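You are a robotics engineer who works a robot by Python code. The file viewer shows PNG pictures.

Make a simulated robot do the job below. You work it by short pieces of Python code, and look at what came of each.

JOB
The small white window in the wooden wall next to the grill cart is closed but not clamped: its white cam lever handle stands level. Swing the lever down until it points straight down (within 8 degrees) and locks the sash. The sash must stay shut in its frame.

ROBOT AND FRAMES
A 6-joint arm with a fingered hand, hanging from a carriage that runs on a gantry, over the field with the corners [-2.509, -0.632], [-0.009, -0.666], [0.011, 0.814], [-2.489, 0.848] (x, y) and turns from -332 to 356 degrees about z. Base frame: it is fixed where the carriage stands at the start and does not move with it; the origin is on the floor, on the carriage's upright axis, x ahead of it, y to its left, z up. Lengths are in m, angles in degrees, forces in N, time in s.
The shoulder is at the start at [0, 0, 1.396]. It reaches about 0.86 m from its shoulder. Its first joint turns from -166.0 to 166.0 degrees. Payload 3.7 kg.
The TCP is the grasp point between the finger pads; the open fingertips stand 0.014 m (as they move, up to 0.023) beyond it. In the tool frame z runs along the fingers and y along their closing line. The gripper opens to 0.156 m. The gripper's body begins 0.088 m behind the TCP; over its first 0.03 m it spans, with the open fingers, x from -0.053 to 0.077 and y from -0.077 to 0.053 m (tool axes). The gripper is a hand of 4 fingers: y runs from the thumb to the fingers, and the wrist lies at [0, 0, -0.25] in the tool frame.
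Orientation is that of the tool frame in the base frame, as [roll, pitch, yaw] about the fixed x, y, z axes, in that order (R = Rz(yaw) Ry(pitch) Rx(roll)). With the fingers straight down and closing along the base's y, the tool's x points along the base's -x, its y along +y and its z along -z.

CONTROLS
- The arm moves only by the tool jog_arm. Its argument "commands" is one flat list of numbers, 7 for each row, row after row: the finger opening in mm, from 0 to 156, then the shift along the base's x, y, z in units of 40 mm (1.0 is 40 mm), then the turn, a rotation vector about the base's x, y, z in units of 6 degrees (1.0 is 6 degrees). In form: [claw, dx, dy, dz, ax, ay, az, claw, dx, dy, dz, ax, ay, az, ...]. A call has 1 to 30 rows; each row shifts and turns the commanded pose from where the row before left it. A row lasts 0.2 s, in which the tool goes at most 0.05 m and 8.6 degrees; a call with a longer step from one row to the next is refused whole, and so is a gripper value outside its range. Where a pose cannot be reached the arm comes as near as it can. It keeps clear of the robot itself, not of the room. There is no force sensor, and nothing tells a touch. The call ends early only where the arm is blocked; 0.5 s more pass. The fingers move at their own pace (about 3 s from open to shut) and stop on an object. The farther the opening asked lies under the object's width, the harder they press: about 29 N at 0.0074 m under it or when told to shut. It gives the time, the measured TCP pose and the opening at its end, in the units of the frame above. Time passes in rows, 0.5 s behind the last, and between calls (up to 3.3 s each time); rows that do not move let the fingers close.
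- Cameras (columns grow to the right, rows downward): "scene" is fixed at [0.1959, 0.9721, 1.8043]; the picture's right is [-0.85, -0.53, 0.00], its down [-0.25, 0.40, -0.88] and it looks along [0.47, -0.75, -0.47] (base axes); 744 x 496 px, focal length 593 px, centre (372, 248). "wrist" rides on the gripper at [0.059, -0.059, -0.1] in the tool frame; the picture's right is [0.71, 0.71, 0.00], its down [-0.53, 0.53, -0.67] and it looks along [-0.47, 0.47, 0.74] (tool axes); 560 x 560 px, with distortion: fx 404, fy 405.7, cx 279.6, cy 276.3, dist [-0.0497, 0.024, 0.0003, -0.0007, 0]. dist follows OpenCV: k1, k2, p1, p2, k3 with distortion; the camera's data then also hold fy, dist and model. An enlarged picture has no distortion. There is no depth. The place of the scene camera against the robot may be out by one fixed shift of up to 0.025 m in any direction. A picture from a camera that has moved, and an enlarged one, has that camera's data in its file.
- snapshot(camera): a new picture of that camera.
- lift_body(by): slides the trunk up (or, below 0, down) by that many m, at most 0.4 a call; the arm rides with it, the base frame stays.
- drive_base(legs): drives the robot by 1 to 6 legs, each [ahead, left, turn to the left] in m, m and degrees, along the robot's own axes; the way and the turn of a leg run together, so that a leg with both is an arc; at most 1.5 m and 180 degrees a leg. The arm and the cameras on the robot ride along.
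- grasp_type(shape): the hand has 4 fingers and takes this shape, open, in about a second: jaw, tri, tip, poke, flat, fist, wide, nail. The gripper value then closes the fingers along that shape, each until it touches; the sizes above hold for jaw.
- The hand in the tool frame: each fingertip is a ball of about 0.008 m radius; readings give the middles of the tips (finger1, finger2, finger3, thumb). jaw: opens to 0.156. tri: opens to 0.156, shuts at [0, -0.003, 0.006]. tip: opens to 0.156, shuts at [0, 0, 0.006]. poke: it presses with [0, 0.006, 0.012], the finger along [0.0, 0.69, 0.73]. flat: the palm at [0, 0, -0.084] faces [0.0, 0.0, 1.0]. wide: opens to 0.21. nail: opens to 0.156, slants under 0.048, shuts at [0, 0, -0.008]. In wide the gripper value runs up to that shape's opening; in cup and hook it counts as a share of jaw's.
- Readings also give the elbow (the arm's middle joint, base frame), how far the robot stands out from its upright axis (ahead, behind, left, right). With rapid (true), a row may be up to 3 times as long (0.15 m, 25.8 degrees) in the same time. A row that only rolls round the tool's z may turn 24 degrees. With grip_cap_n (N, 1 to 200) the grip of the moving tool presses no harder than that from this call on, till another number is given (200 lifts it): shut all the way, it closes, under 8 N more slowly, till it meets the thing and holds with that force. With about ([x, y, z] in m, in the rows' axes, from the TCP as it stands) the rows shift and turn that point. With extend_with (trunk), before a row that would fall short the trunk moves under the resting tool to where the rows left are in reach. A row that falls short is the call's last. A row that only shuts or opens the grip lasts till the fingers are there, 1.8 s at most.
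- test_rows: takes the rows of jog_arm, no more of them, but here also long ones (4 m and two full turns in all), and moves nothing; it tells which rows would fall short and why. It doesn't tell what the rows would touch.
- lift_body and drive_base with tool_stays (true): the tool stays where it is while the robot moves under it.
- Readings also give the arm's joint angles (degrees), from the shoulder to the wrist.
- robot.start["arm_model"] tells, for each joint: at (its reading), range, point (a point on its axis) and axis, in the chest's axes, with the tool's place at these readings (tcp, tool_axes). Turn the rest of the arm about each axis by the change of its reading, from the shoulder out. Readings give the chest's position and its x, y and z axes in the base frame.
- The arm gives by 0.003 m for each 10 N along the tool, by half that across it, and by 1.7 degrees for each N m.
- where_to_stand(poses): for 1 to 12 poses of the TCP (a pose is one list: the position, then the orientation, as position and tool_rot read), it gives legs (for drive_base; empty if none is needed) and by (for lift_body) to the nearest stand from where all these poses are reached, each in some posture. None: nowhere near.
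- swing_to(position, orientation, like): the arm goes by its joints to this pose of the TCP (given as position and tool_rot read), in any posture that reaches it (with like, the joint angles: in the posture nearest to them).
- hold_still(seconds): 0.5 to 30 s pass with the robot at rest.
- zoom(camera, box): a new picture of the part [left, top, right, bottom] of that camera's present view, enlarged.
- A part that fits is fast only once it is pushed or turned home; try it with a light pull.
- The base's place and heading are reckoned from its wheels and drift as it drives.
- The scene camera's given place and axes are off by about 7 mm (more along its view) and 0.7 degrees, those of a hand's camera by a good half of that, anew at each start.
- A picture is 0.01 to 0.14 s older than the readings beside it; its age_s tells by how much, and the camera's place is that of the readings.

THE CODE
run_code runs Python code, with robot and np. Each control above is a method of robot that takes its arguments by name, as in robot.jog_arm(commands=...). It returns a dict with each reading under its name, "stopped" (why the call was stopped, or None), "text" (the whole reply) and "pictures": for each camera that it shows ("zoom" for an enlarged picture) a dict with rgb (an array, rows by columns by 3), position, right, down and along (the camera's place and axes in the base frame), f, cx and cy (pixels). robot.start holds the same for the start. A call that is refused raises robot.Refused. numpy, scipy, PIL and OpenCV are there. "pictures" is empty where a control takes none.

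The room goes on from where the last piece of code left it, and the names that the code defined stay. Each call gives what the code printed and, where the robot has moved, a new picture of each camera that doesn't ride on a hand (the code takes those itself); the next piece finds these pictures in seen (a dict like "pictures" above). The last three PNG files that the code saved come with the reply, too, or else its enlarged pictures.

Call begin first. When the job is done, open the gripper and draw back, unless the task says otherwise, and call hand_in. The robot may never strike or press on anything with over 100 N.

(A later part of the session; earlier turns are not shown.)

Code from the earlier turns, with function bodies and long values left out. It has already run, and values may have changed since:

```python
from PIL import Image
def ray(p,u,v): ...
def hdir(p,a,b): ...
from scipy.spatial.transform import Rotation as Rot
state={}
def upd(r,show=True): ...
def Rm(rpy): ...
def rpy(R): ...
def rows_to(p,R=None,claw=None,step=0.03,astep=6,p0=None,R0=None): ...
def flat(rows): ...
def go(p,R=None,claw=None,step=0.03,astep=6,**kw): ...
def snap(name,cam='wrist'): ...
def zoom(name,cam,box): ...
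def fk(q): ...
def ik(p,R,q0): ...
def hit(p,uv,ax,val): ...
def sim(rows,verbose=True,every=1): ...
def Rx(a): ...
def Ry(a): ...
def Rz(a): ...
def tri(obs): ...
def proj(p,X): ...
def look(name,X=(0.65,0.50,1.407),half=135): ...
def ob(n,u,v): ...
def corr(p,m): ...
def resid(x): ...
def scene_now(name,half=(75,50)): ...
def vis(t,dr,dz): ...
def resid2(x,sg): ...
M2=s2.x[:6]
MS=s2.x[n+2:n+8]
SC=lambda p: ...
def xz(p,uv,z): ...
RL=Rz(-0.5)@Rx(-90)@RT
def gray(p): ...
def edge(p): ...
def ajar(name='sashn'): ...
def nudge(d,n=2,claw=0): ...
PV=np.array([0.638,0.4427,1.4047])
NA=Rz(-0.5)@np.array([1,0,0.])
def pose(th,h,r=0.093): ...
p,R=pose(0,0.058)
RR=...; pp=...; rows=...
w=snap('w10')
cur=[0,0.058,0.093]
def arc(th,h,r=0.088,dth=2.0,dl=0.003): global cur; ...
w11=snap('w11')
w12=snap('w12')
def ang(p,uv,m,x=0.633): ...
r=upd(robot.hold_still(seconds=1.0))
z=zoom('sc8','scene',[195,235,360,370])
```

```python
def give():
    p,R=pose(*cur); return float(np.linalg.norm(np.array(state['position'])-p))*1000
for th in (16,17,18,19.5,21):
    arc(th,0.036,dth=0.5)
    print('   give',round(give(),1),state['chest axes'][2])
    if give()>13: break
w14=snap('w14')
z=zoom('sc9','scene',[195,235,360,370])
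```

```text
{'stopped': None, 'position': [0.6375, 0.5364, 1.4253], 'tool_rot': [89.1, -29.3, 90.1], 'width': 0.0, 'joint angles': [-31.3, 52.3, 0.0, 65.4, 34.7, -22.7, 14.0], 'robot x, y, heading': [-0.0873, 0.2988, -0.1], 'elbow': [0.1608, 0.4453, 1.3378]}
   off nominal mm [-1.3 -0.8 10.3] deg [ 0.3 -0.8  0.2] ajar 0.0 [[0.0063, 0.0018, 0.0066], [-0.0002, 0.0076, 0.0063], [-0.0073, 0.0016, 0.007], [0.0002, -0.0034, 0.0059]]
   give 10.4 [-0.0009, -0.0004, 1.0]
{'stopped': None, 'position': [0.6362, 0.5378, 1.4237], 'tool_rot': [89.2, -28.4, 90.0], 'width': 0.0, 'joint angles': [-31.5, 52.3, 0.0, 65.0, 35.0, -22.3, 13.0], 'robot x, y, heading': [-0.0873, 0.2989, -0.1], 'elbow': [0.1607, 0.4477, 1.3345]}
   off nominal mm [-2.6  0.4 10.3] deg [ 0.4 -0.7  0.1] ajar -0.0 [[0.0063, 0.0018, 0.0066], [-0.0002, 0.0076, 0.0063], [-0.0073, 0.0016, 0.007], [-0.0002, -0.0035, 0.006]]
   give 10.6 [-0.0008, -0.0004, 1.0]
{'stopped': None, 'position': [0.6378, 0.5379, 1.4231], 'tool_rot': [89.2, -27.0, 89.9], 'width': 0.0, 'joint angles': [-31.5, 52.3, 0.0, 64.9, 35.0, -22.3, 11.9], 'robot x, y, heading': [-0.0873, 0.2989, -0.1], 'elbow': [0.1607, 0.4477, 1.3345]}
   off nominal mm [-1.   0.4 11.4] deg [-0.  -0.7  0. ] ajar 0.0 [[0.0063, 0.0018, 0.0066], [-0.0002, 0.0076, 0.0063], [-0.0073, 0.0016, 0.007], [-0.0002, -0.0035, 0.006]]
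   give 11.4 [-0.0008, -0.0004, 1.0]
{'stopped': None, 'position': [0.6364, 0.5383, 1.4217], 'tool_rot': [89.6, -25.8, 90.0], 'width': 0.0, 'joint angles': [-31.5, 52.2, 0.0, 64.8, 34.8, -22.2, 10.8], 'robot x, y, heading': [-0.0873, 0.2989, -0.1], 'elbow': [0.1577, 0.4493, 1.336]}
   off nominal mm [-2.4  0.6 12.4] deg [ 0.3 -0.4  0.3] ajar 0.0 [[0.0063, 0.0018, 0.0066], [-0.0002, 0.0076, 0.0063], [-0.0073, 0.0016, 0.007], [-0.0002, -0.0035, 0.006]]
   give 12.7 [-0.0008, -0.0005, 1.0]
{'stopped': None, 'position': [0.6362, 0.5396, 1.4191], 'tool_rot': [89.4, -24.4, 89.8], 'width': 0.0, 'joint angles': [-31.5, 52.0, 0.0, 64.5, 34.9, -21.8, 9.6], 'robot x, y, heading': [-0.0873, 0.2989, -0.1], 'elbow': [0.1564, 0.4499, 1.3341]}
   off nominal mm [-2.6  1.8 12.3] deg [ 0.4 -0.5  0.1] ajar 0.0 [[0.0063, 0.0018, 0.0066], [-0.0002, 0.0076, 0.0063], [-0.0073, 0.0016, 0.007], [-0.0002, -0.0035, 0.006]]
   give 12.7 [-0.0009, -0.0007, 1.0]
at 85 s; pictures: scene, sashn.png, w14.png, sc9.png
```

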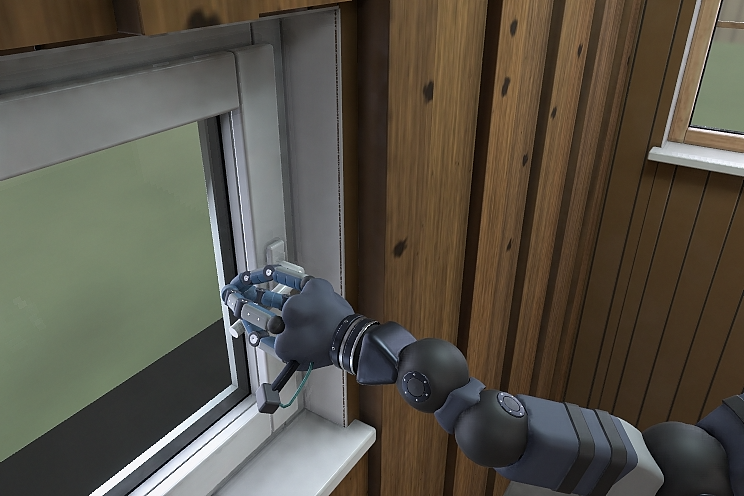

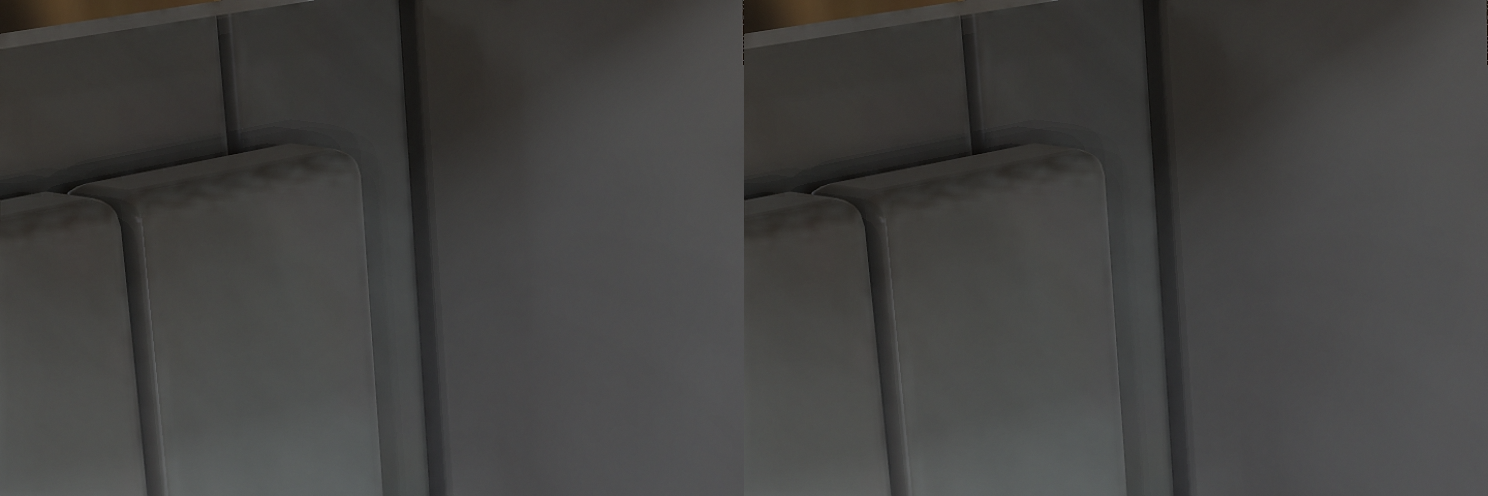

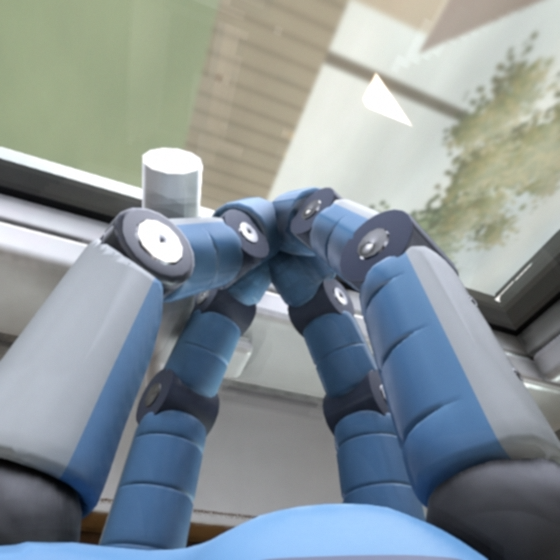

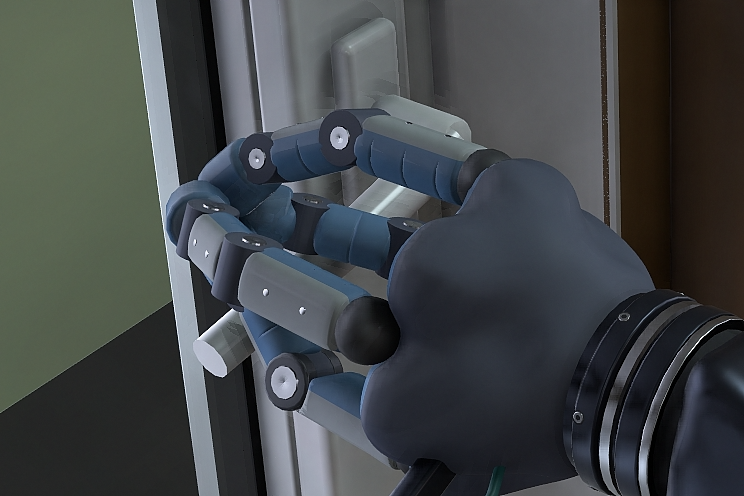

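```python
print(ang(z,(210,357),MS,0.6346),ang(w14,(172,160),M2))
for th in (24,27,30,34,38,42,46,50):
    arc(th,0.036,dth=1.0)
    print('   give',round(give(),1),state['chest axes'][2])
    if give()>16: break
w15=snap('w15')
z=zoom('sc10','scene',[195,245,360,380])
```

```text
(array([0.6346, 0.5631, 1.384 ]), 9.8, 0.1222) (array([0.633 , 0.5641, 1.383 ]), 10.1, 0.1234)
{'stopped': None, 'position': [0.6371, 0.5392, 1.4129], 'tool_rot': [89.3, -21.3, 90.1], 'width': 0.0, 'joint angles': [-31.6, 51.6, 0.0, 64.1, 34.5, -20.9, 7.1], 'robot x, y, heading': [-0.0873, 0.2989, -0.1], 'elbow': [0.1572, 0.4478, 1.3322]}
   off nominal mm [-1.7  1.5 11.1] deg [ 0.3 -0.7  0.3] ajar 0.0 [[0.0063, 0.0018, 0.0066], [-0.0002, 0.0076, 0.0063], [-0.0073, 0.0016, 0.007], [-0.0002, -0.0035, 0.006]]
   give 11.3 [-0.0008, -0.0006, 1.0]
{'stopped': None, 'position': [0.637, 0.539, 1.4078], 'tool_rot': [89.5, -18.3, 89.9], 'width': 0.0, 'joint angles': [-31.5, 51.3, 0.0, 63.7, 34.4, -20.6, 4.4], 'robot x, y, heading': [-0.0873, 0.2989, -0.1], 'elbow': [0.1559, 0.446, 1.3307]}
   off nominal mm [-1.8  1.6 11. ] deg [ 0.3 -0.5  0.2] ajar -0.0 [[0.0063, 0.0018, 0.0066], [-0.0002, 0.0076, 0.0063], [-0.0073, 0.0016, 0.007], [-0.0002, -0.0035, 0.006]]
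   give 11.2 [-0.0008, -0.0007, 1.0]
{'stopped': None, 'position': [0.638, 0.5397, 1.4024], 'tool_rot': [89.4, -15.3, 89.8], 'width': 0.0, 'joint angles': [-31.5, 50.9, 0.0, 63.3, 34.2, -20.0, 2.0], 'robot x, y, heading': [-0.0873, 0.2988, -0.1], 'elbow': [0.1561, 0.4474, 1.3304]}
   off nominal mm [-0.8  2.8 10.5] deg [ 0.3 -0.6  0.1] ajar 0.0 [[0.0063, 0.0018, 0.0066], [-0.0002, 0.0076, 0.0063], [-0.0073, 0.0016, 0.007], [-0.0002, -0.0035, 0.006]]
   give 10.9 [-0.0007, -0.0007, 1.0]
{'stopped': None, 'position': [0.6373, 0.5394, 1.397], 'tool_rot': [89.4, -11.3, 90.0], 'width': 0.0, 'joint angles': [-31.3, 50.3, 0.0, 63.0, 33.6, -19.2, -1.4], 'robot x, y, heading': [-0.0873, 0.2989, -0.1], 'elbow': [0.1556, 0.4453, 1.3276]}
   off nominal mm [-1.5  3.6 11.7] deg [ 0.3 -0.6  0.4] ajar -0.0 [[0.0063, 0.0018, 0.0066], [-0.0002, 0.0076, 0.0063], [-0.0073, 0.0016, 0.007], [-0.0002, -0.0035, 0.006]]
   give 12.3 [-0.0008, -0.0009, 1.0]
{'stopped': None, 'position': [0.6367, 0.538, 1.3899], 'tool_rot': [89.6, -7.4, 90.0], 'width': 0.0, 'joint angles': [-31.2, 49.7, 0.0, 62.6, 33.4, -18.5, -4.8], 'robot x, y, heading': [-0.0873, 0.2989, -0.1], 'elbow': [0.1519, 0.4447, 1.3234]}
   off nominal mm [-2.1  3.8 11. ] deg [ 0.4 -0.4  0.4] ajar -0.0 [[0.0074, 0.0023, 0.0074], [-0.0002, 0.0076, 0.0063], [-0.0073, 0.0016, 0.007], [-0.0002, -0.0035, 0.006]]
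   give 11.8 [-0.0008, -0.0011, 1.0]
{'stopped': None, 'position': [0.6362, 0.5377, 1.3825], 'tool_rot': [89.4, -3.2, 89.9], 'width': 0.0, 'joint angles': [-31.1, 49.2, 0.0, 62.1, 33.0, -17.5, -8.4], 'robot x, y, heading': [-0.0874, 0.2989, -0.1], 'elbow': [0.1506, 0.4425, 1.3196]}
   off nominal mm [-2.6  5.5  9.9] deg [ 0.2 -0.6  0.4] ajar -0.0 [[0.008, 0.0028, 0.0071], [-0.0002, 0.0076, 0.0063], [-0.0082, 0.0032, 0.0071], [0.0001, -0.0024, 0.0044]]
   give 11.6 [-0.0005, -0.001, 1.0]
{'stopped': None, 'position': [0.6358, 0.5354, 1.3766], 'tool_rot': [89.5, 0.9, 89.6], 'width': 0.0, 'joint angles': [-30.9, 48.7, 0.0, 61.8, 32.9, -16.9, -11.9], 'robot x, y, heading': [-0.0873, 0.2989, -0.1], 'elbow': [0.1542, 0.438, 1.3172]}
   off nominal mm [-3.   5.7 10.2] deg [ 0.1 -0.5  0.1] ajar -0.0 [[0.008, 0.0028, 0.0071], [-0.0002, 0.0076, 0.0063], [-0.0082, 0.0032, 0.0071], [0.0001, -0.0024, 0.0044]]
   give 12.0 [-0.0007, -0.0012, 1.0]
{'stopped': None, 'position': [0.6363, 0.5332, 1.3705], 'tool_rot': [89.6, 5.2, 89.7], 'width': 0.0, 'joint angles': [-30.7, 48.1, 0.0, 61.5, 32.5, -16.4, -15.6], 'robot x, y, heading': [-0.0873, 0.2989, -0.1], 'elbow': [0.1485, 0.4373, 1.313]}
   off nominal mm [-2.4  6.4 10.1] deg [-0.2 -0.4  0.2] ajar -0.0 [[0.008, 0.0028, 0.0071], [-0.0002, 0.0076, 0.0063], [-0.0082, 0.0032, 0.0071], [0.0001, -0.0024, 0.0044]]
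   give 12.2 [-0.0005, -0.0012, 1.0]
at 94 s; pictures: scene, sashn.png, w15.png, sc10.png
```

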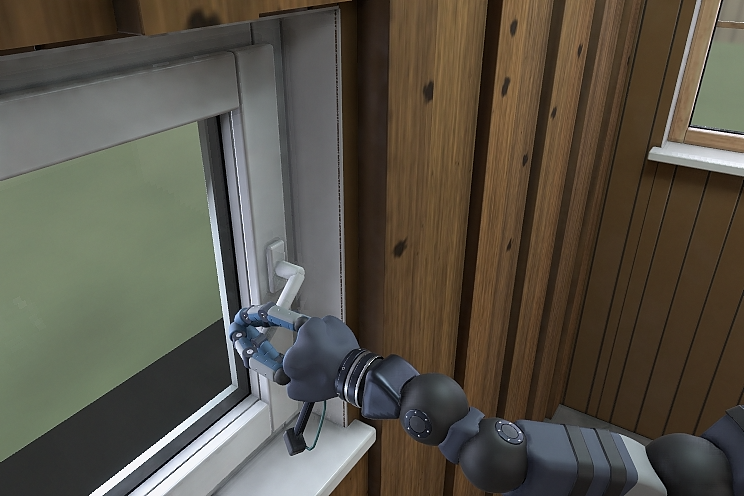

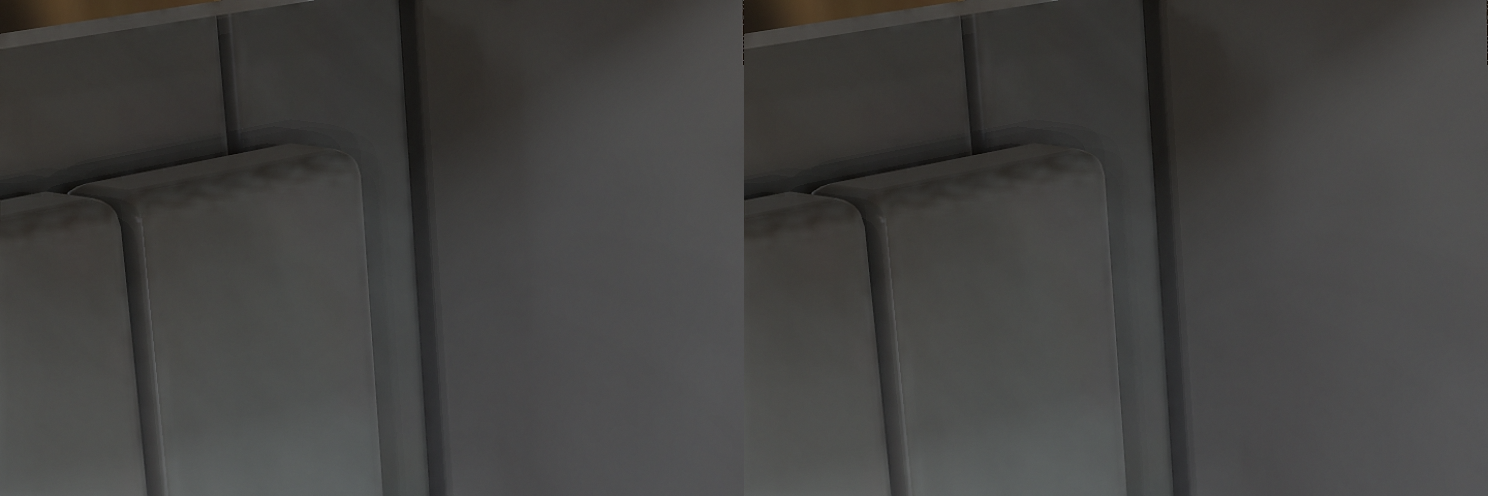

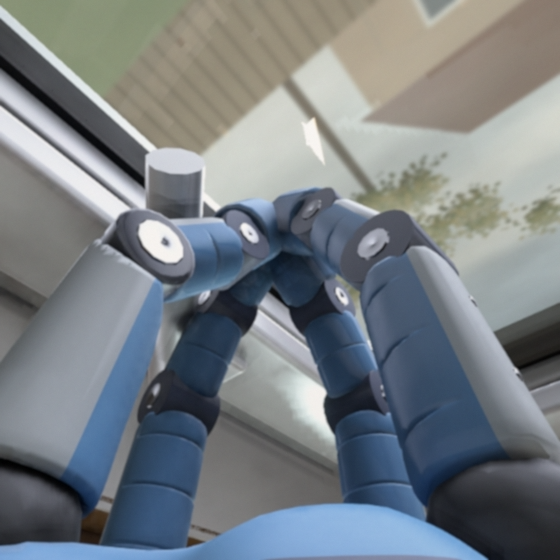

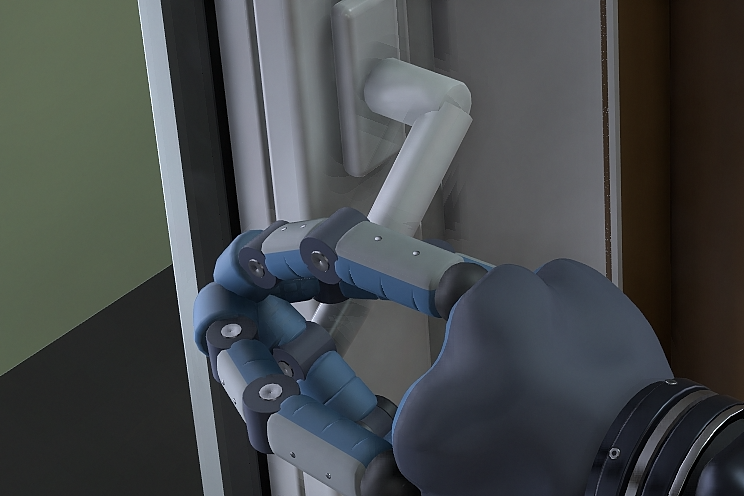

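```python
print(ang(w15,(174,162),M2))
for th in (54,58,62,66,70,74,78,82,86,90):
    arc(th,0.036,dth=1.0)
    print('   give',round(give(),1),state['chest axes'][2])
    if give()>16: break
w16=snap('w16')
z=zoom('sc11','scene',[215,245,380,400])
```

```text
(array([0.633 , 0.5347, 1.3266]), 40.3, 0.1207)
{'stopped': None, 'position': [0.6362, 0.5302, 1.3629], 'tool_rot': [89.7, 9.0, 89.7], 'width': 0.0, 'joint angles': [-30.3, 47.5, 0.0, 61.4, 32.1, -15.8, -19.0], 'robot x, y, heading': [-0.0873, 0.2989, -0.1], 'elbow': [0.1485, 0.4342, 1.3124]}
   off nominal mm [-2.5  6.7  8.2] deg [-0.  -0.3  0.2] ajar -0.0 [[0.008, 0.0028, 0.0071], [0.0, 0.0085, 0.0067], [-0.0082, 0.0032, 0.0071], [0.0001, -0.0024, 0.0044]]
   give 10.9 [-0.0004, -0.0014, 1.0]
{'stopped': None, 'position': [0.6368, 0.5277, 1.3593], 'tool_rot': [89.8, 13.1, 89.6], 'width': 0.0, 'joint angles': [-30.0, 47.0, 0.0, 61.4, 31.8, -15.6, -22.6], 'robot x, y, heading': [-0.0873, 0.2989, -0.1], 'elbow': [0.1478, 0.4336, 1.3097]}
   off nominal mm [-1.9  7.8 10.2] deg [-0.1 -0.2  0.1] ajar 0.0 [[0.008, 0.0028, 0.0071], [0.0, 0.0077, 0.0057], [-0.0082, 0.0032, 0.0071], [0.0001, -0.0024, 0.0044]]
   give 13.0 [-0.0003, -0.0014, 1.0]
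{'stopped': None, 'position': [0.6355, 0.5234, 1.3527], 'tool_rot': [89.6, 17.0, 89.6], 'width': 0.0, 'joint angles': [-29.6, 46.3, 0.0, 61.4, 31.2, -14.9, -26.1], 'robot x, y, heading': [-0.0873, 0.2989, -0.1], 'elbow': [0.1457, 0.4333, 1.3047]}
   off nominal mm [-3.1  7.6  8.8] deg [-0.  -0.4  0.2] ajar -0.0 [[0.008, 0.0028, 0.0071], [0.0005, 0.0091, 0.0058], [-0.0082, 0.0032, 0.0071], [0.0001, -0.0024, 0.0044]]
   give 12.0 [-0.0003, -0.0014, 1.0]
{'stopped': None, 'position': [0.6366, 0.5209, 1.3469], 'tool_rot': [89.8, 21.3, 89.9], 'width': 0.0, 'joint angles': [-29.1, 45.4, 0.0, 61.9, 30.4, -14.8, -30.0], 'robot x, y, heading': [-0.0873, 0.2989, -0.1], 'elbow': [0.1455, 0.4277, 1.3004]}
   off nominal mm [-2.   9.5  7.9] deg [-0.3 -0.2  0.5] ajar 0.0 [[0.008, 0.0028, 0.0071], [0.0005, 0.0091, 0.0058], [-0.0082, 0.0032, 0.0071], [0.0001, -0.0024, 0.0044]]
   give 12.6 [-0.0005, -0.0014, 1.0]
{'stopped': None, 'position': [0.6349, 0.5159, 1.3404], 'tool_rot': [89.9, 25.1, 89.7], 'width': 0.0, 'joint angles': [-28.7, 44.9, 0.0, 62.1, 30.1, -14.7, -33.6], 'robot x, y, heading': [-0.0873, 0.2989, -0.1], 'elbow': [0.1448, 0.4239, 1.2994]}
   off nominal mm [-3.7  9.3  6.1] deg [-0.1 -0.1  0.2] ajar 0.0 [[0.008, 0.0028, 0.0071], [0.0005, 0.0091, 0.0058], [-0.0082, 0.0032, 0.0071], [0.0001, -0.0024, 0.0044]]
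   give 11.7 [-0.0003, -0.0016, 1.0]
{'stopped': None, 'position': [0.6348, 0.5104, 1.3372], 'tool_rot': [89.8, 29.1, 89.7], 'width': 0.0, 'joint angles': [-28.1, 44.1, 0.0, 62.4, 29.3, -14.3, -37.2], 'robot x, y, heading': [-0.0874, 0.2989, -0.1], 'elbow': [0.1428, 0.4199, 1.294]}
   off nominal mm [-3.7  8.8  7.2] deg [-0.1 -0.2  0.3] ajar 0.0 [[0.008, 0.0028, 0.0071], [0.0005, 0.0091, 0.0058], [-0.0082, 0.0032, 0.0071], [0.0001, -0.0024, 0.0044]]
   give 12.0 [-0.0002, -0.0016, 1.0]
{'stopped': None, 'position': [0.6348, 0.5055, 1.3323], 'tool_rot': [89.8, 33.1, 90.0], 'width': 0.0, 'joint angles': [-27.5, 43.4, 0.0, 62.8, 28.6, -14.1, -40.9], 'robot x, y, heading': [-0.0874, 0.2989, -0.1], 'elbow': [0.1414, 0.4172, 1.2921]}
   off nominal mm [-3.7  9.3  6.2] deg [-0.1 -0.2  0.6] ajar -0.0 [[0.008, 0.0028, 0.0071], [0.0005, 0.0091, 0.0058], [-0.0082, 0.0032, 0.0071], [0.0001, -0.0024, 0.0044]]
   give 11.8 [-0.0001, -0.0015, 1.0]
{'stopped': None, 'position': [0.6356, 0.4997, 1.3267], 'tool_rot': [89.6, 37.4, 89.6], 'width': 0.0, 'joint angles': [-26.9, 42.7, 0.0, 63.2, 28.1, -13.9, -44.9], 'robot x, y, heading': [-0.0873, 0.2989, -0.1], 'elbow': [0.1403, 0.4113, 1.2909]}
   off nominal mm [-2.8  9.1  4.1] deg [-0.4 -0.3  0.3] ajar 0.0 [[0.008, 0.0028, 0.0071], [0.0005, 0.0091, 0.0058], [-0.0082, 0.0032, 0.0071], [0.0001, -0.0024, 0.0044]]
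   give 10.4 [-0.0001, -0.0016, 1.0]
{'stopped': None, 'position': [0.6353, 0.4954, 1.3234], 'tool_rot': [89.8, 41.3, 90.1], 'width': 0.0, 'joint angles': [-26.2, 42.0, 0.0, 63.8, 27.3, -14.0, -48.5], 'robot x, y, heading': [-0.0874, 0.2989, -0.1], 'elbow': [0.1416, 0.4082, 1.2874]}
   off nominal mm [-3.1 10.7  4. ] deg [-0.3 -0.1  0.7] ajar -0.0 [[0.008, 0.0028, 0.0071], [0.0005, 0.0091, 0.0058], [-0.0082, 0.0032, 0.0071], [0.0001, -0.0024, 0.0044]]
   give 11.8 [0.0001, -0.0016, 1.0]
{'stopped': None, 'position': [0.6339, 0.4896, 1.3209], 'tool_rot': [89.8, 45.4, 89.6], 'width': 0.0, 'joint angles': [-25.7, 41.5, 0.0, 64.1, 26.9, -13.8, -52.4], 'robot x, y, heading': [-0.0873, 0.2989, -0.1], 'elbow': [0.1403, 0.4056, 1.2823]}
   off nominal mm [-4.4 10.9  4.2] deg [-0.4 -0.1  0.2] ajar -0.0 [[0.008, 0.0028, 0.0071], [0.0005, 0.0091, 0.0058], [-0.0082, 0.0032, 0.0071], [0.0001, -0.0024, 0.0044]]
   give 12.5 [0.0002, -0.0016, 1.0]
at 105 s; pictures: scene, sashn.png, w16.png, sc11.png
```

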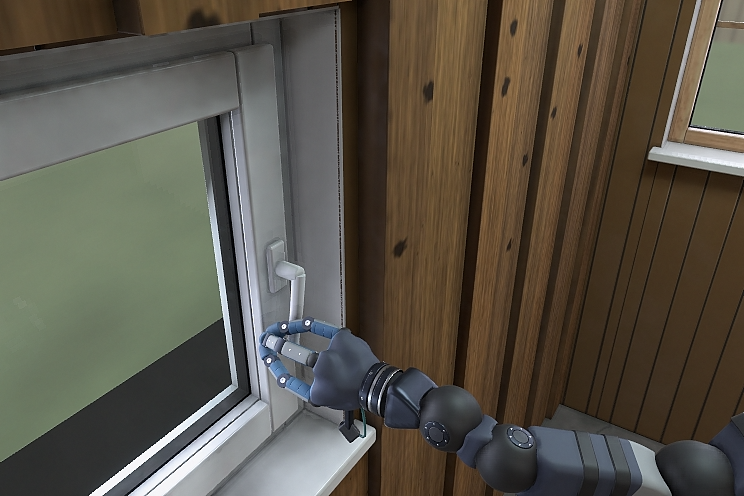

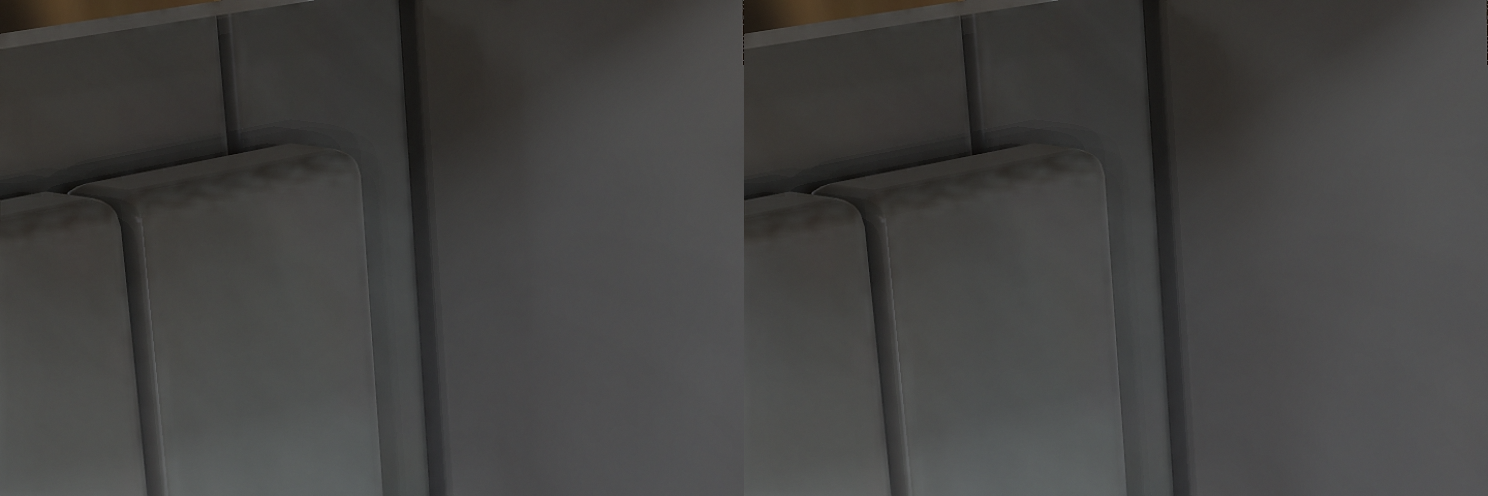

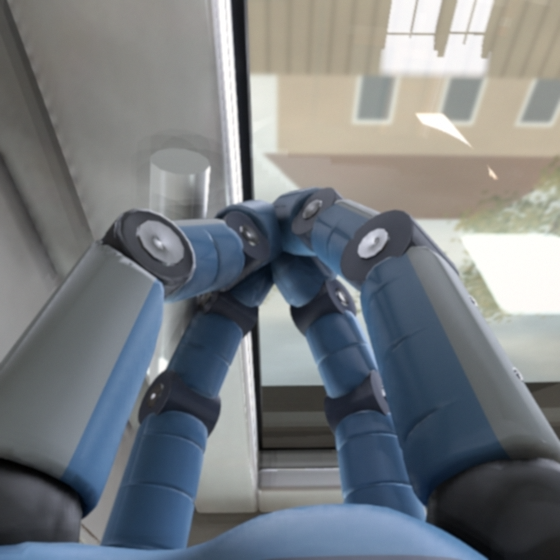

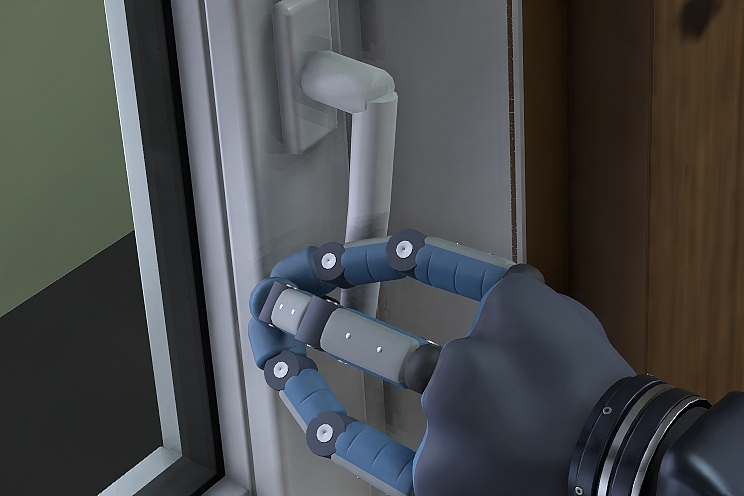

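```python
a=ang(w16,(180,161),M2); print(a)
end=90+(90-a[1]); print('end',end)
for th in np.linspace(90,min(end,101.5),6)[1:]:
    arc(th,0.036,dth=1.0)
    print('   give',round(give(),1),state['chest axes'][2])
    if give()>15: break
w17=snap('w17')
z17=zoom('z17','wrist',[120,110,260,250])
```

```text
(array([0.633 , 0.4639, 1.2859]), 79.9, 0.1206)
end 100.1
{'stopped': None, 'position': [0.6349, 0.486, 1.3178], 'tool_rot': [89.8, 47.4, 90.0], 'width': 0.0, 'joint angles': [-25.0, 40.9, 0.0, 65.0, 25.9, -14.2, -54.5], 'robot x, y, heading': [-0.0873, 0.2989, -0.1], 'elbow': [0.1362, 0.407, 1.28]}
   off nominal mm [-3.4 10.4  2.3] deg [-0.4 -0.1  0.6] ajar -0.0 [[0.0076, 0.0033, 0.0082], [0.0005, 0.0091, 0.0058], [-0.0082, 0.0032, 0.0071], [0.0001, -0.0024, 0.0044]]
   give 11.2 [0.0003, -0.0016, 1.0]
{'stopped': None, 'position': [0.6349, 0.4821, 1.3183], 'tool_rot': [89.8, 49.2, 89.7], 'width': 0.0, 'joint angles': [-24.9, 40.7, 0.0, 64.9, 25.9, -13.9, -56.1], 'robot x, y, heading': [-0.0873, 0.2989, -0.1], 'elbow': [0.1373, 0.402, 1.2791]}
   off nominal mm [-3.4  9.7  3.9] deg [-0.2 -0.1  0.4] ajar 0.0 [[0.0076, 0.0033, 0.0082], [0.0005, 0.0091, 0.0058], [-0.0082, 0.0032, 0.0071], [0.0006, -0.0019, 0.0054]]
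   give 11.0 [0.0003, -0.0016, 1.0]
{'stopped': None, 'position': [0.6352, 0.479, 1.3176], 'tool_rot': [90.3, 51.3, 90.4], 'width': 0.0, 'joint angles': [-24.3, 40.3, 0.0, 65.8, 25.1, -14.8, -58.2], 'robot x, y, heading': [-0.0874, 0.2989, -0.1], 'elbow': [0.1375, 0.3947, 1.2787]}
   off nominal mm [-3.   9.8  4.2] deg [-0.2  0.2  0.7] ajar 0.0 [[0.0076, 0.0033, 0.0082], [0.0005, 0.0091, 0.0058], [-0.0078, 0.0045, 0.007], [-0.0003, -0.0029, 0.0051]]
   give 11.1 [0.0004, -0.0015, 1.0]
{'stopped': None, 'position': [0.6352, 0.477, 1.3158], 'tool_rot': [90.1, 53.5, 90.1], 'width': 0.0, 'joint angles': [-24.0, 40.0, 0.0, 65.9, 25.0, -14.5, -60.2], 'robot x, y, heading': [-0.0873, 0.2989, -0.1], 'elbow': [0.1368, 0.3964, 1.2777]}
   off nominal mm [-3.  11.   3.3] deg [-0.4  0.1  0.5] ajar 0.0 [[0.0076, 0.0033, 0.0082], [0.0005, 0.0091, 0.0058], [-0.0078, 0.0045, 0.007], [-0.0003, -0.0029, 0.0051]]
   give 11.9 [0.0004, -0.0016, 1.0]
{'stopped': None, 'position': [0.6348, 0.4733, 1.3145], 'tool_rot': [90.4, 55.5, 90.3], 'width': 0.0, 'joint angles': [-23.7, 39.8, 0.0, 66.2, 24.8, -14.9, -62.2], 'robot x, y, heading': [-0.0874, 0.2989, -0.1], 'elbow': [0.1333, 0.3968, 1.2784]}
   off nominal mm [-3.4 10.6  2.7] deg [-0.4  0.2  0.5] ajar -0.0 [[0.0076, 0.0033, 0.0082], [0.0005, 0.0091, 0.0058], [-0.0078, 0.0045, 0.007], [0.0, -0.0021, 0.0053]]
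   give 11.5 [0.0004, -0.0017, 1.0]
at 109 s; pictures: scene, sashn.png, w17.png, z17.png
```

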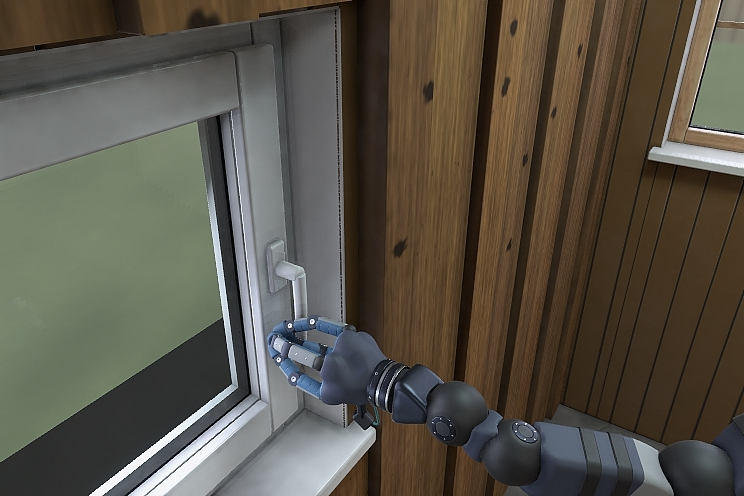

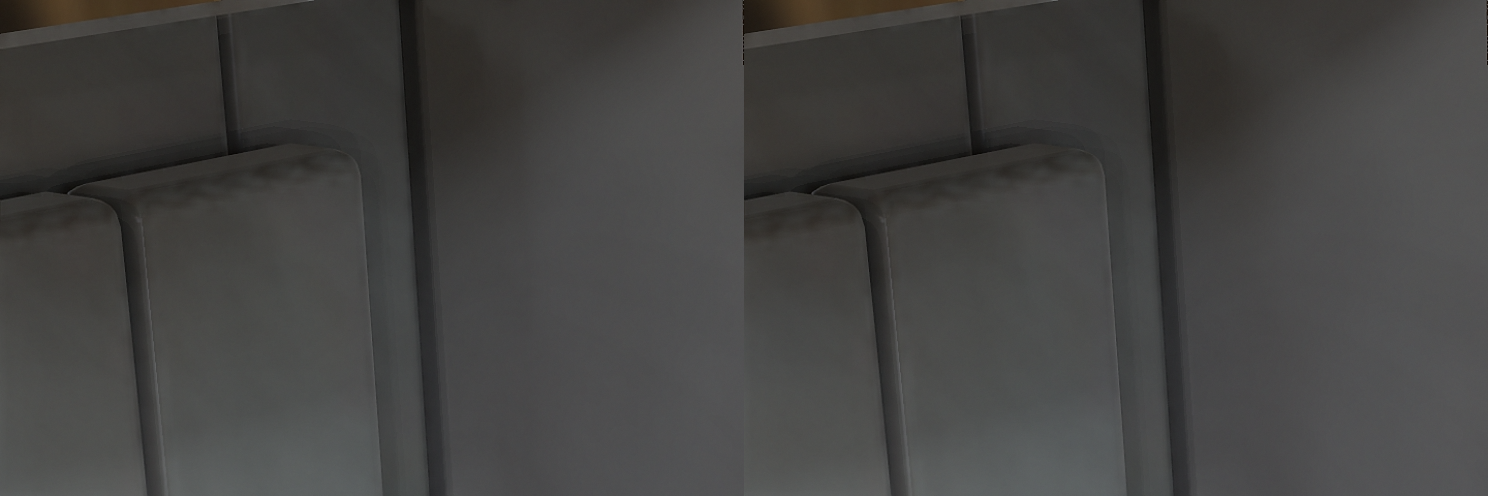

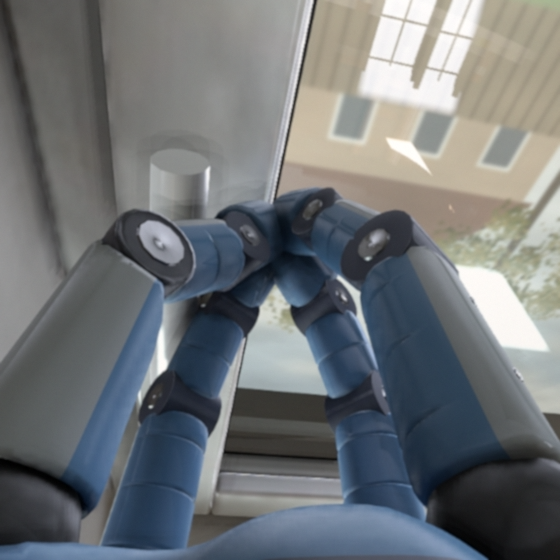

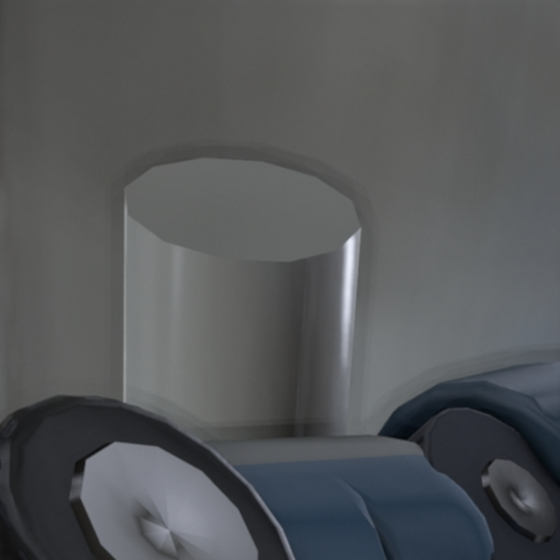

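```python
print(ang(z17,(243,209),M2))
arc(90,0.056,dth=1.5,dl=0.003)
go([0.56,0.50,1.32],step=0.012)
go([0.53,0.47,1.32],step=0.015,claw=0)
r=upd(robot.jog_arm(commands=flat([[110,0,0,0,0,0,0]]*2))); state['claw']=110
go([0.51,0.46,1.305],step=0.015)
look('v10',X=(0.63,0.443,1.345),half=150)
zf=zoom('sc12','scene',[215,230,395,380]); print(ajar())
```

```text
(array([0.633 , 0.443 , 1.2838]), 89.8, 0.1209)
{'stopped': None, 'position': [0.6373, 0.4964, 1.3182], 'tool_rot': [90.2, 44.8, 89.6], 'width': 0.0, 'joint angles': [-26.7, 42.9, 0.0, 61.0, 28.0, -12.4, -51.2], 'robot x, y, heading': [-0.0873, 0.2989, -0.1], 'elbow': [0.1421, 0.4117, 1.2905]}
   off nominal mm [-1.2 -2.3  1.5] deg [ 0.2  0.1 -0. ] ajar -0.0 [[0.0087, 0.002, 0.0067], [0.0002, 0.0078, 0.0061], [-0.0077, 0.0018, 0.0072], [0.0001, -0.0035, 0.0049]]
{'stopped': None, 'position': [0.5607, 0.5003, 1.3189], 'tool_rot': [90.2, 44.7, 89.8], 'width': 0.0, 'joint angles': [-32.8, 30.8, 0.0, 85.1, 36.1, -21.6, -59.8], 'robot x, y, heading': [-0.0873, 0.2989, -0.1], 'elbow': [0.0839, 0.4079, 1.2411]}
{'stopped': None, 'position': [0.5298, 0.471, 1.3208], 'tool_rot': [90.2, 44.7, 89.8], 'width': 0.0, 'joint angles': [-31.4, 24.2, 0.0, 97.0, 36.1, -26.3, -62.6], 'robot x, y, heading': [-0.0873, 0.2989, -0.1], 'elbow': [0.058, 0.3856, 1.2231]}
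{'stopped': None, 'position': [0.5301, 0.4709, 1.321], 'tool_rot': [90.1, 44.8, 89.8], 'width': 0.1087, 'joint angles': [-31.4, 24.3, 0.0, 96.9, 36.1, -26.2, -62.6], 'robot x, y, heading': [-0.0873, 0.2989, -0.1], 'elbow': [0.06, 0.3852, 1.2236]}
{'stopped': None, 'position': [0.5085, 0.4597, 1.3047], 'tool_rot': [90.3, 44.8, 89.7], 'width': 0.1087, 'joint angles': [-31.7, 19.6, 0.0, 100.9, 36.2, -25.6, -62.3], 'robot x, y, heading': [-0.0873, 0.2989, -0.1], 'elbow': [0.0367, 0.3743, 1.2097]}
-0.0
at 116 s; pictures: scene, v10.png, sc12.png, sashn.png
```

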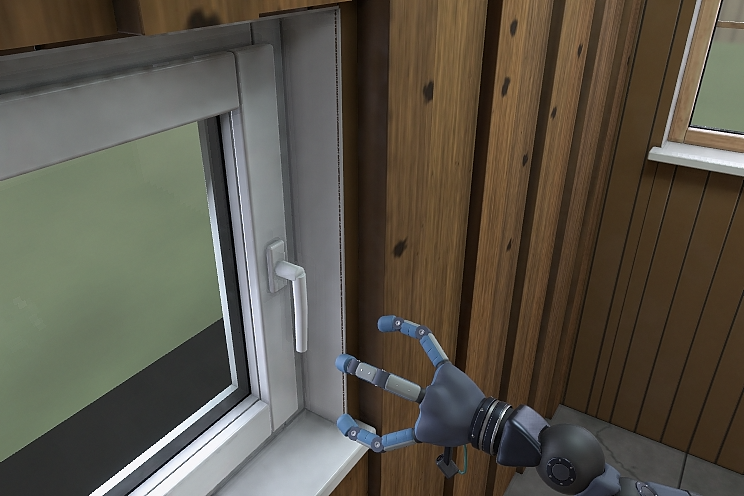

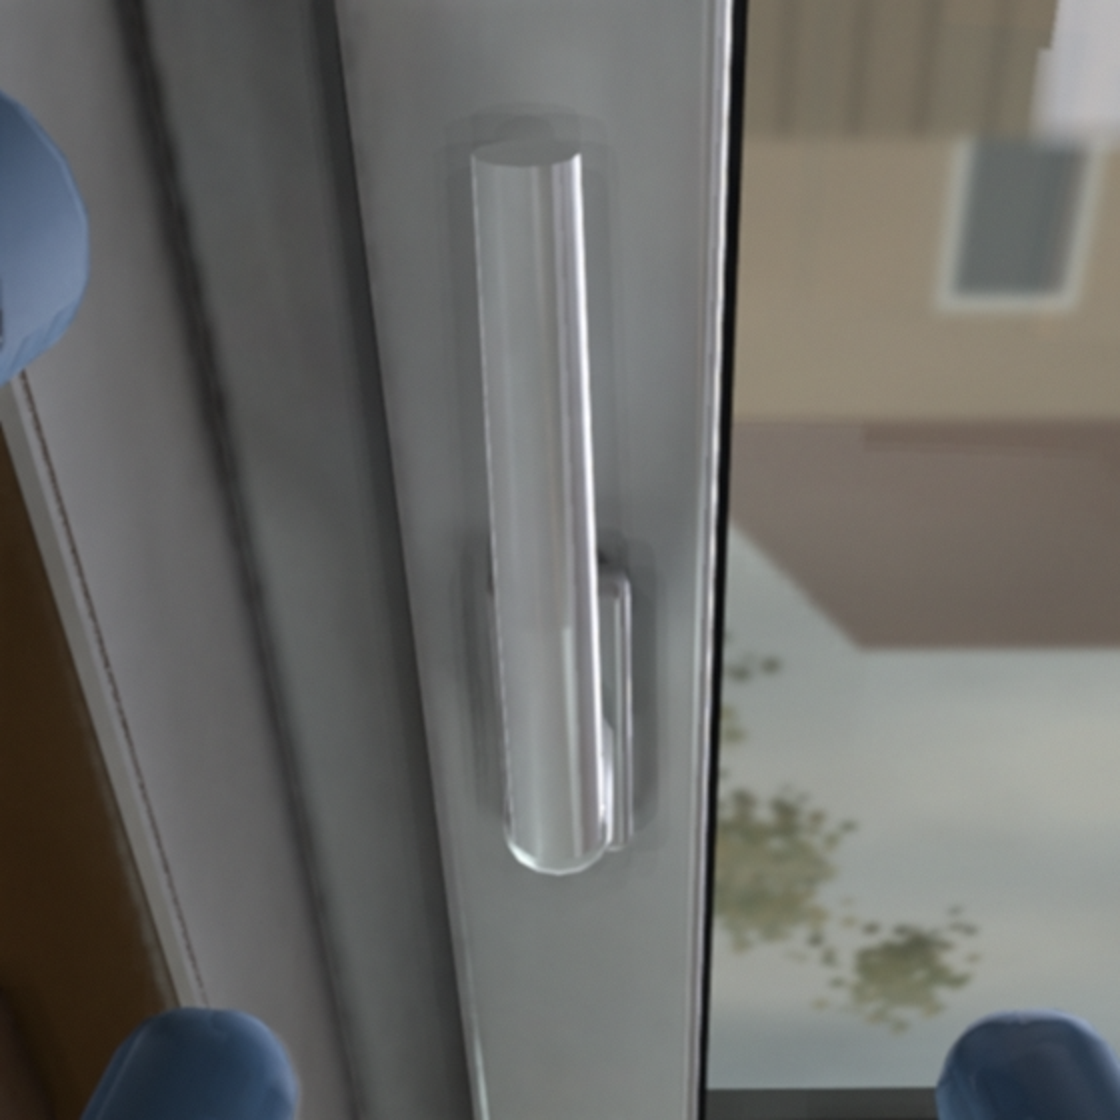

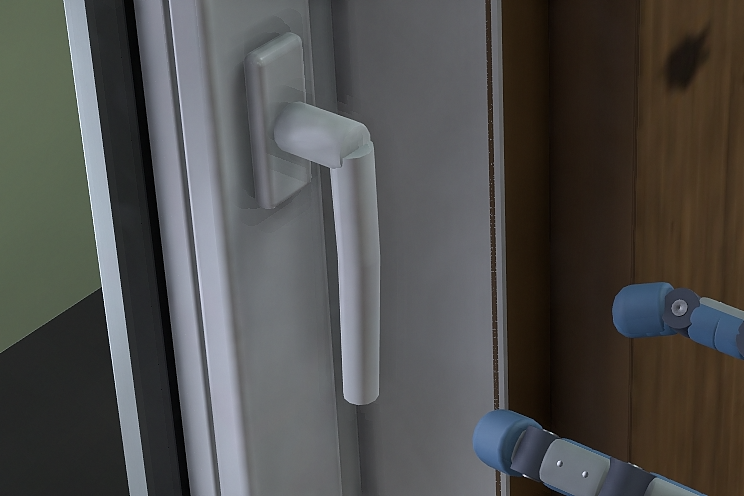

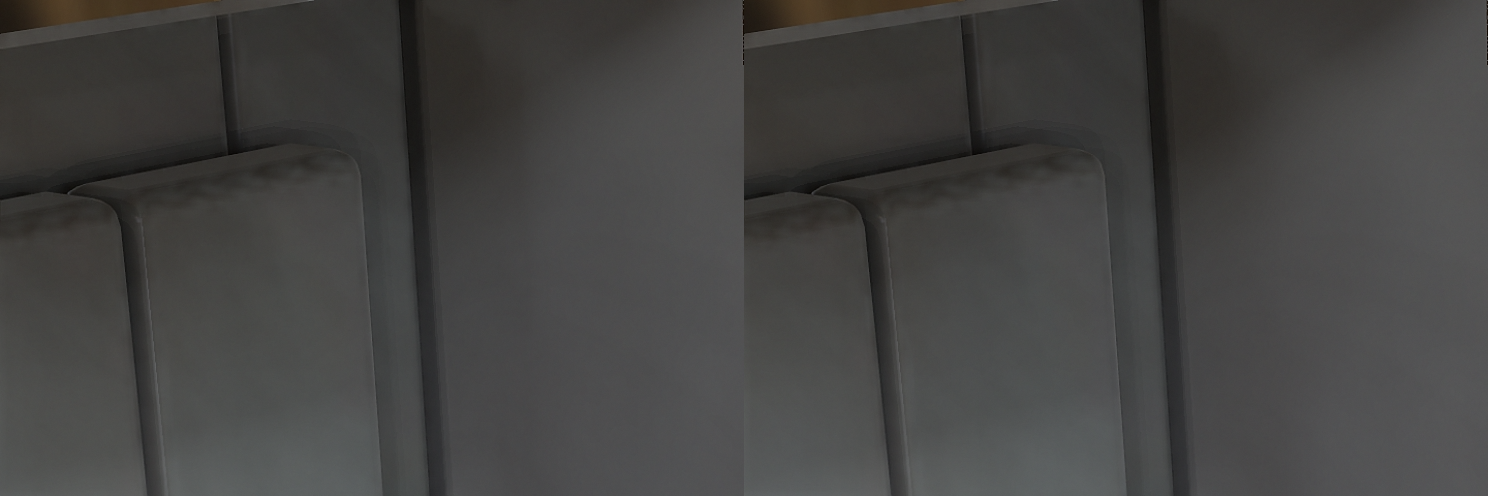

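```python
zz,uv=ob('v10',526,153); T=hit(corr(zz,M2),uv,0,0.635)
zz,uv=ob('v10',557,833); K=hit(corr(zz,M2),uv,0,0.631)
print('wrist',T.round(4),K.round(4),np.degrees(np.arctan2(K[2]-T[2],T[1]-K[1])).round(1))
print('scene',ang(zf,(361,394),MS,0.634))
upd(robot.drive_base(legs=[[-0.15,-0.02,0]]))
upd(robot.jog_arm(commands=flat([[156,0,0,0,0,0,0]]*2)))
upd(robot.hold_still(seconds=3))
print('ajar',ajar())
zf2=zoom('sc13','scene',[215,230,395,380])
```

```text
wrist [0.635  0.4442 1.2828] [0.631  0.4436 1.4055] 89.7
scene (array([0.634 , 0.4418, 1.2797]), 90.4, 0.125)
{'stopped': None, 'position': [0.3602, 0.4392, 1.305], 'tool_rot': [90.1, 44.7, 89.7], 'width': 0.1087, 'joint angles': [-31.8, 19.7, 0.0, 101.0, 36.4, -25.6, -62.4], 'robot x, y, heading': [-0.2413, 0.2736, 0.0], 'elbow': [-0.1094, 0.353, 1.2064]}
{'stopped': None, 'position': [0.3584, 0.4405, 1.304], 'tool_rot': [90.1, 44.7, 89.7], 'width': 0.1558, 'joint angles': [-31.8, 19.6, 0.0, 101.0, 36.4, -25.6, -62.4], 'robot x, y, heading': [-0.2392, 0.2756, 0.1], 'elbow': [-0.114, 0.3541, 1.2075]}
{'stopped': None, 'position': [0.3584, 0.4405, 1.304], 'tool_rot': [90.1, 44.7, 89.7], 'width': 0.1558, 'joint angles': [-31.8, 19.6, 0.0, 101.0, 36.4, -25.6, -62.4], 'robot x, y, heading': [-0.2392, 0.2756, 0.1], 'elbow': [-0.114, 0.3541, 1.2075]}
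ajar -0.0
at 122 s; pictures: scene, sashn.png, sc13.png
```

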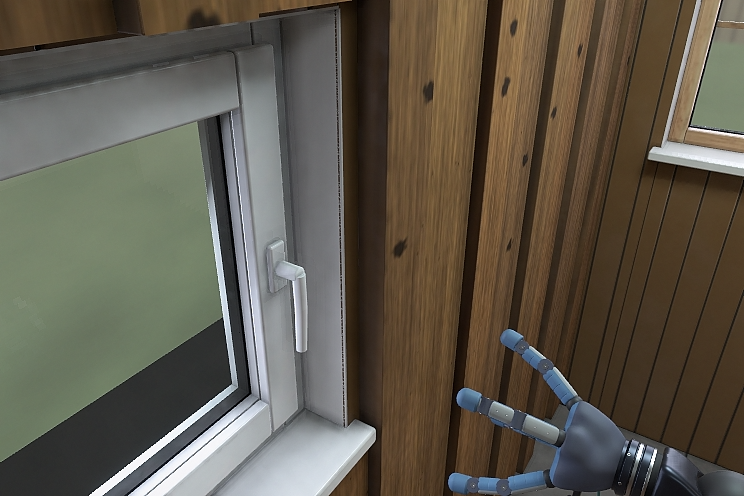

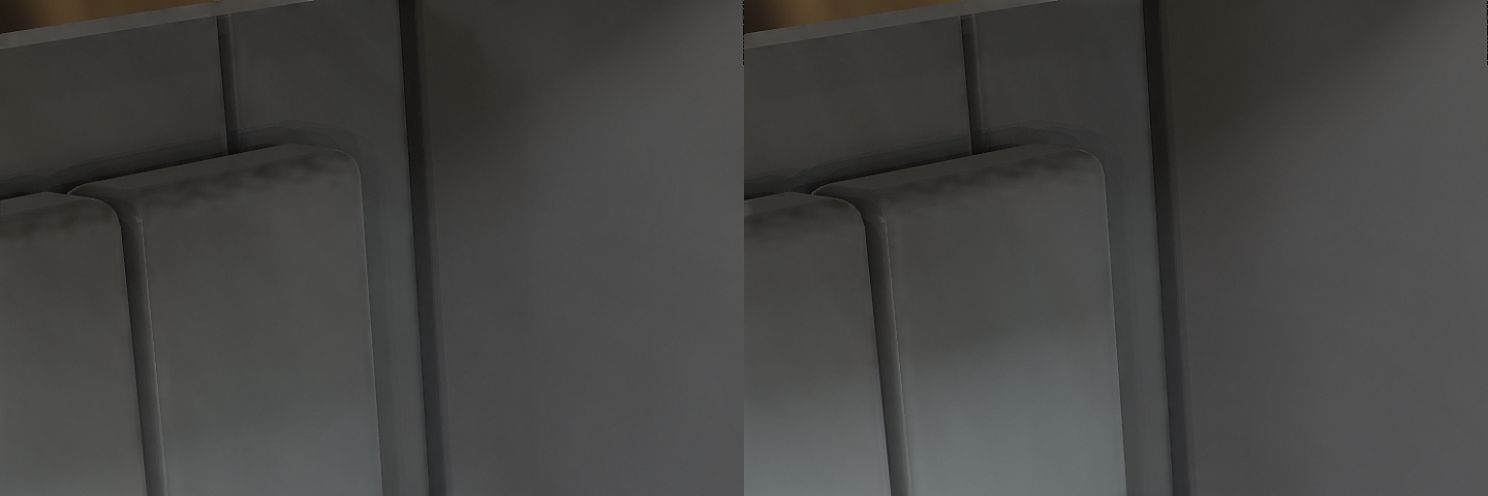

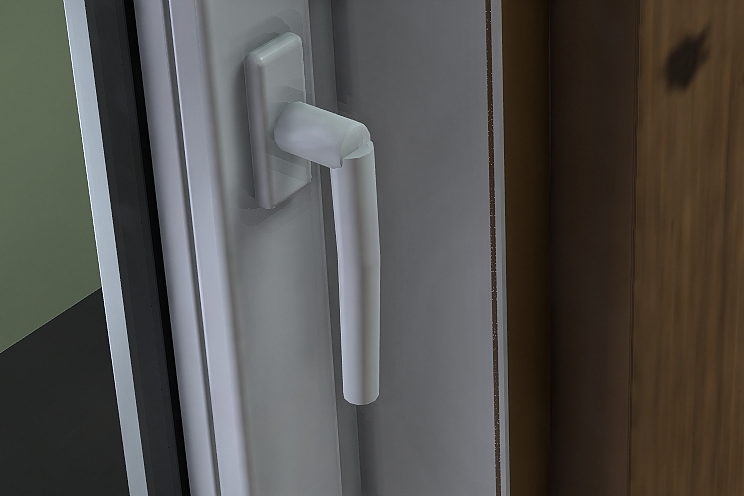

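Request:
hand_in()

```text
Handed in.
```

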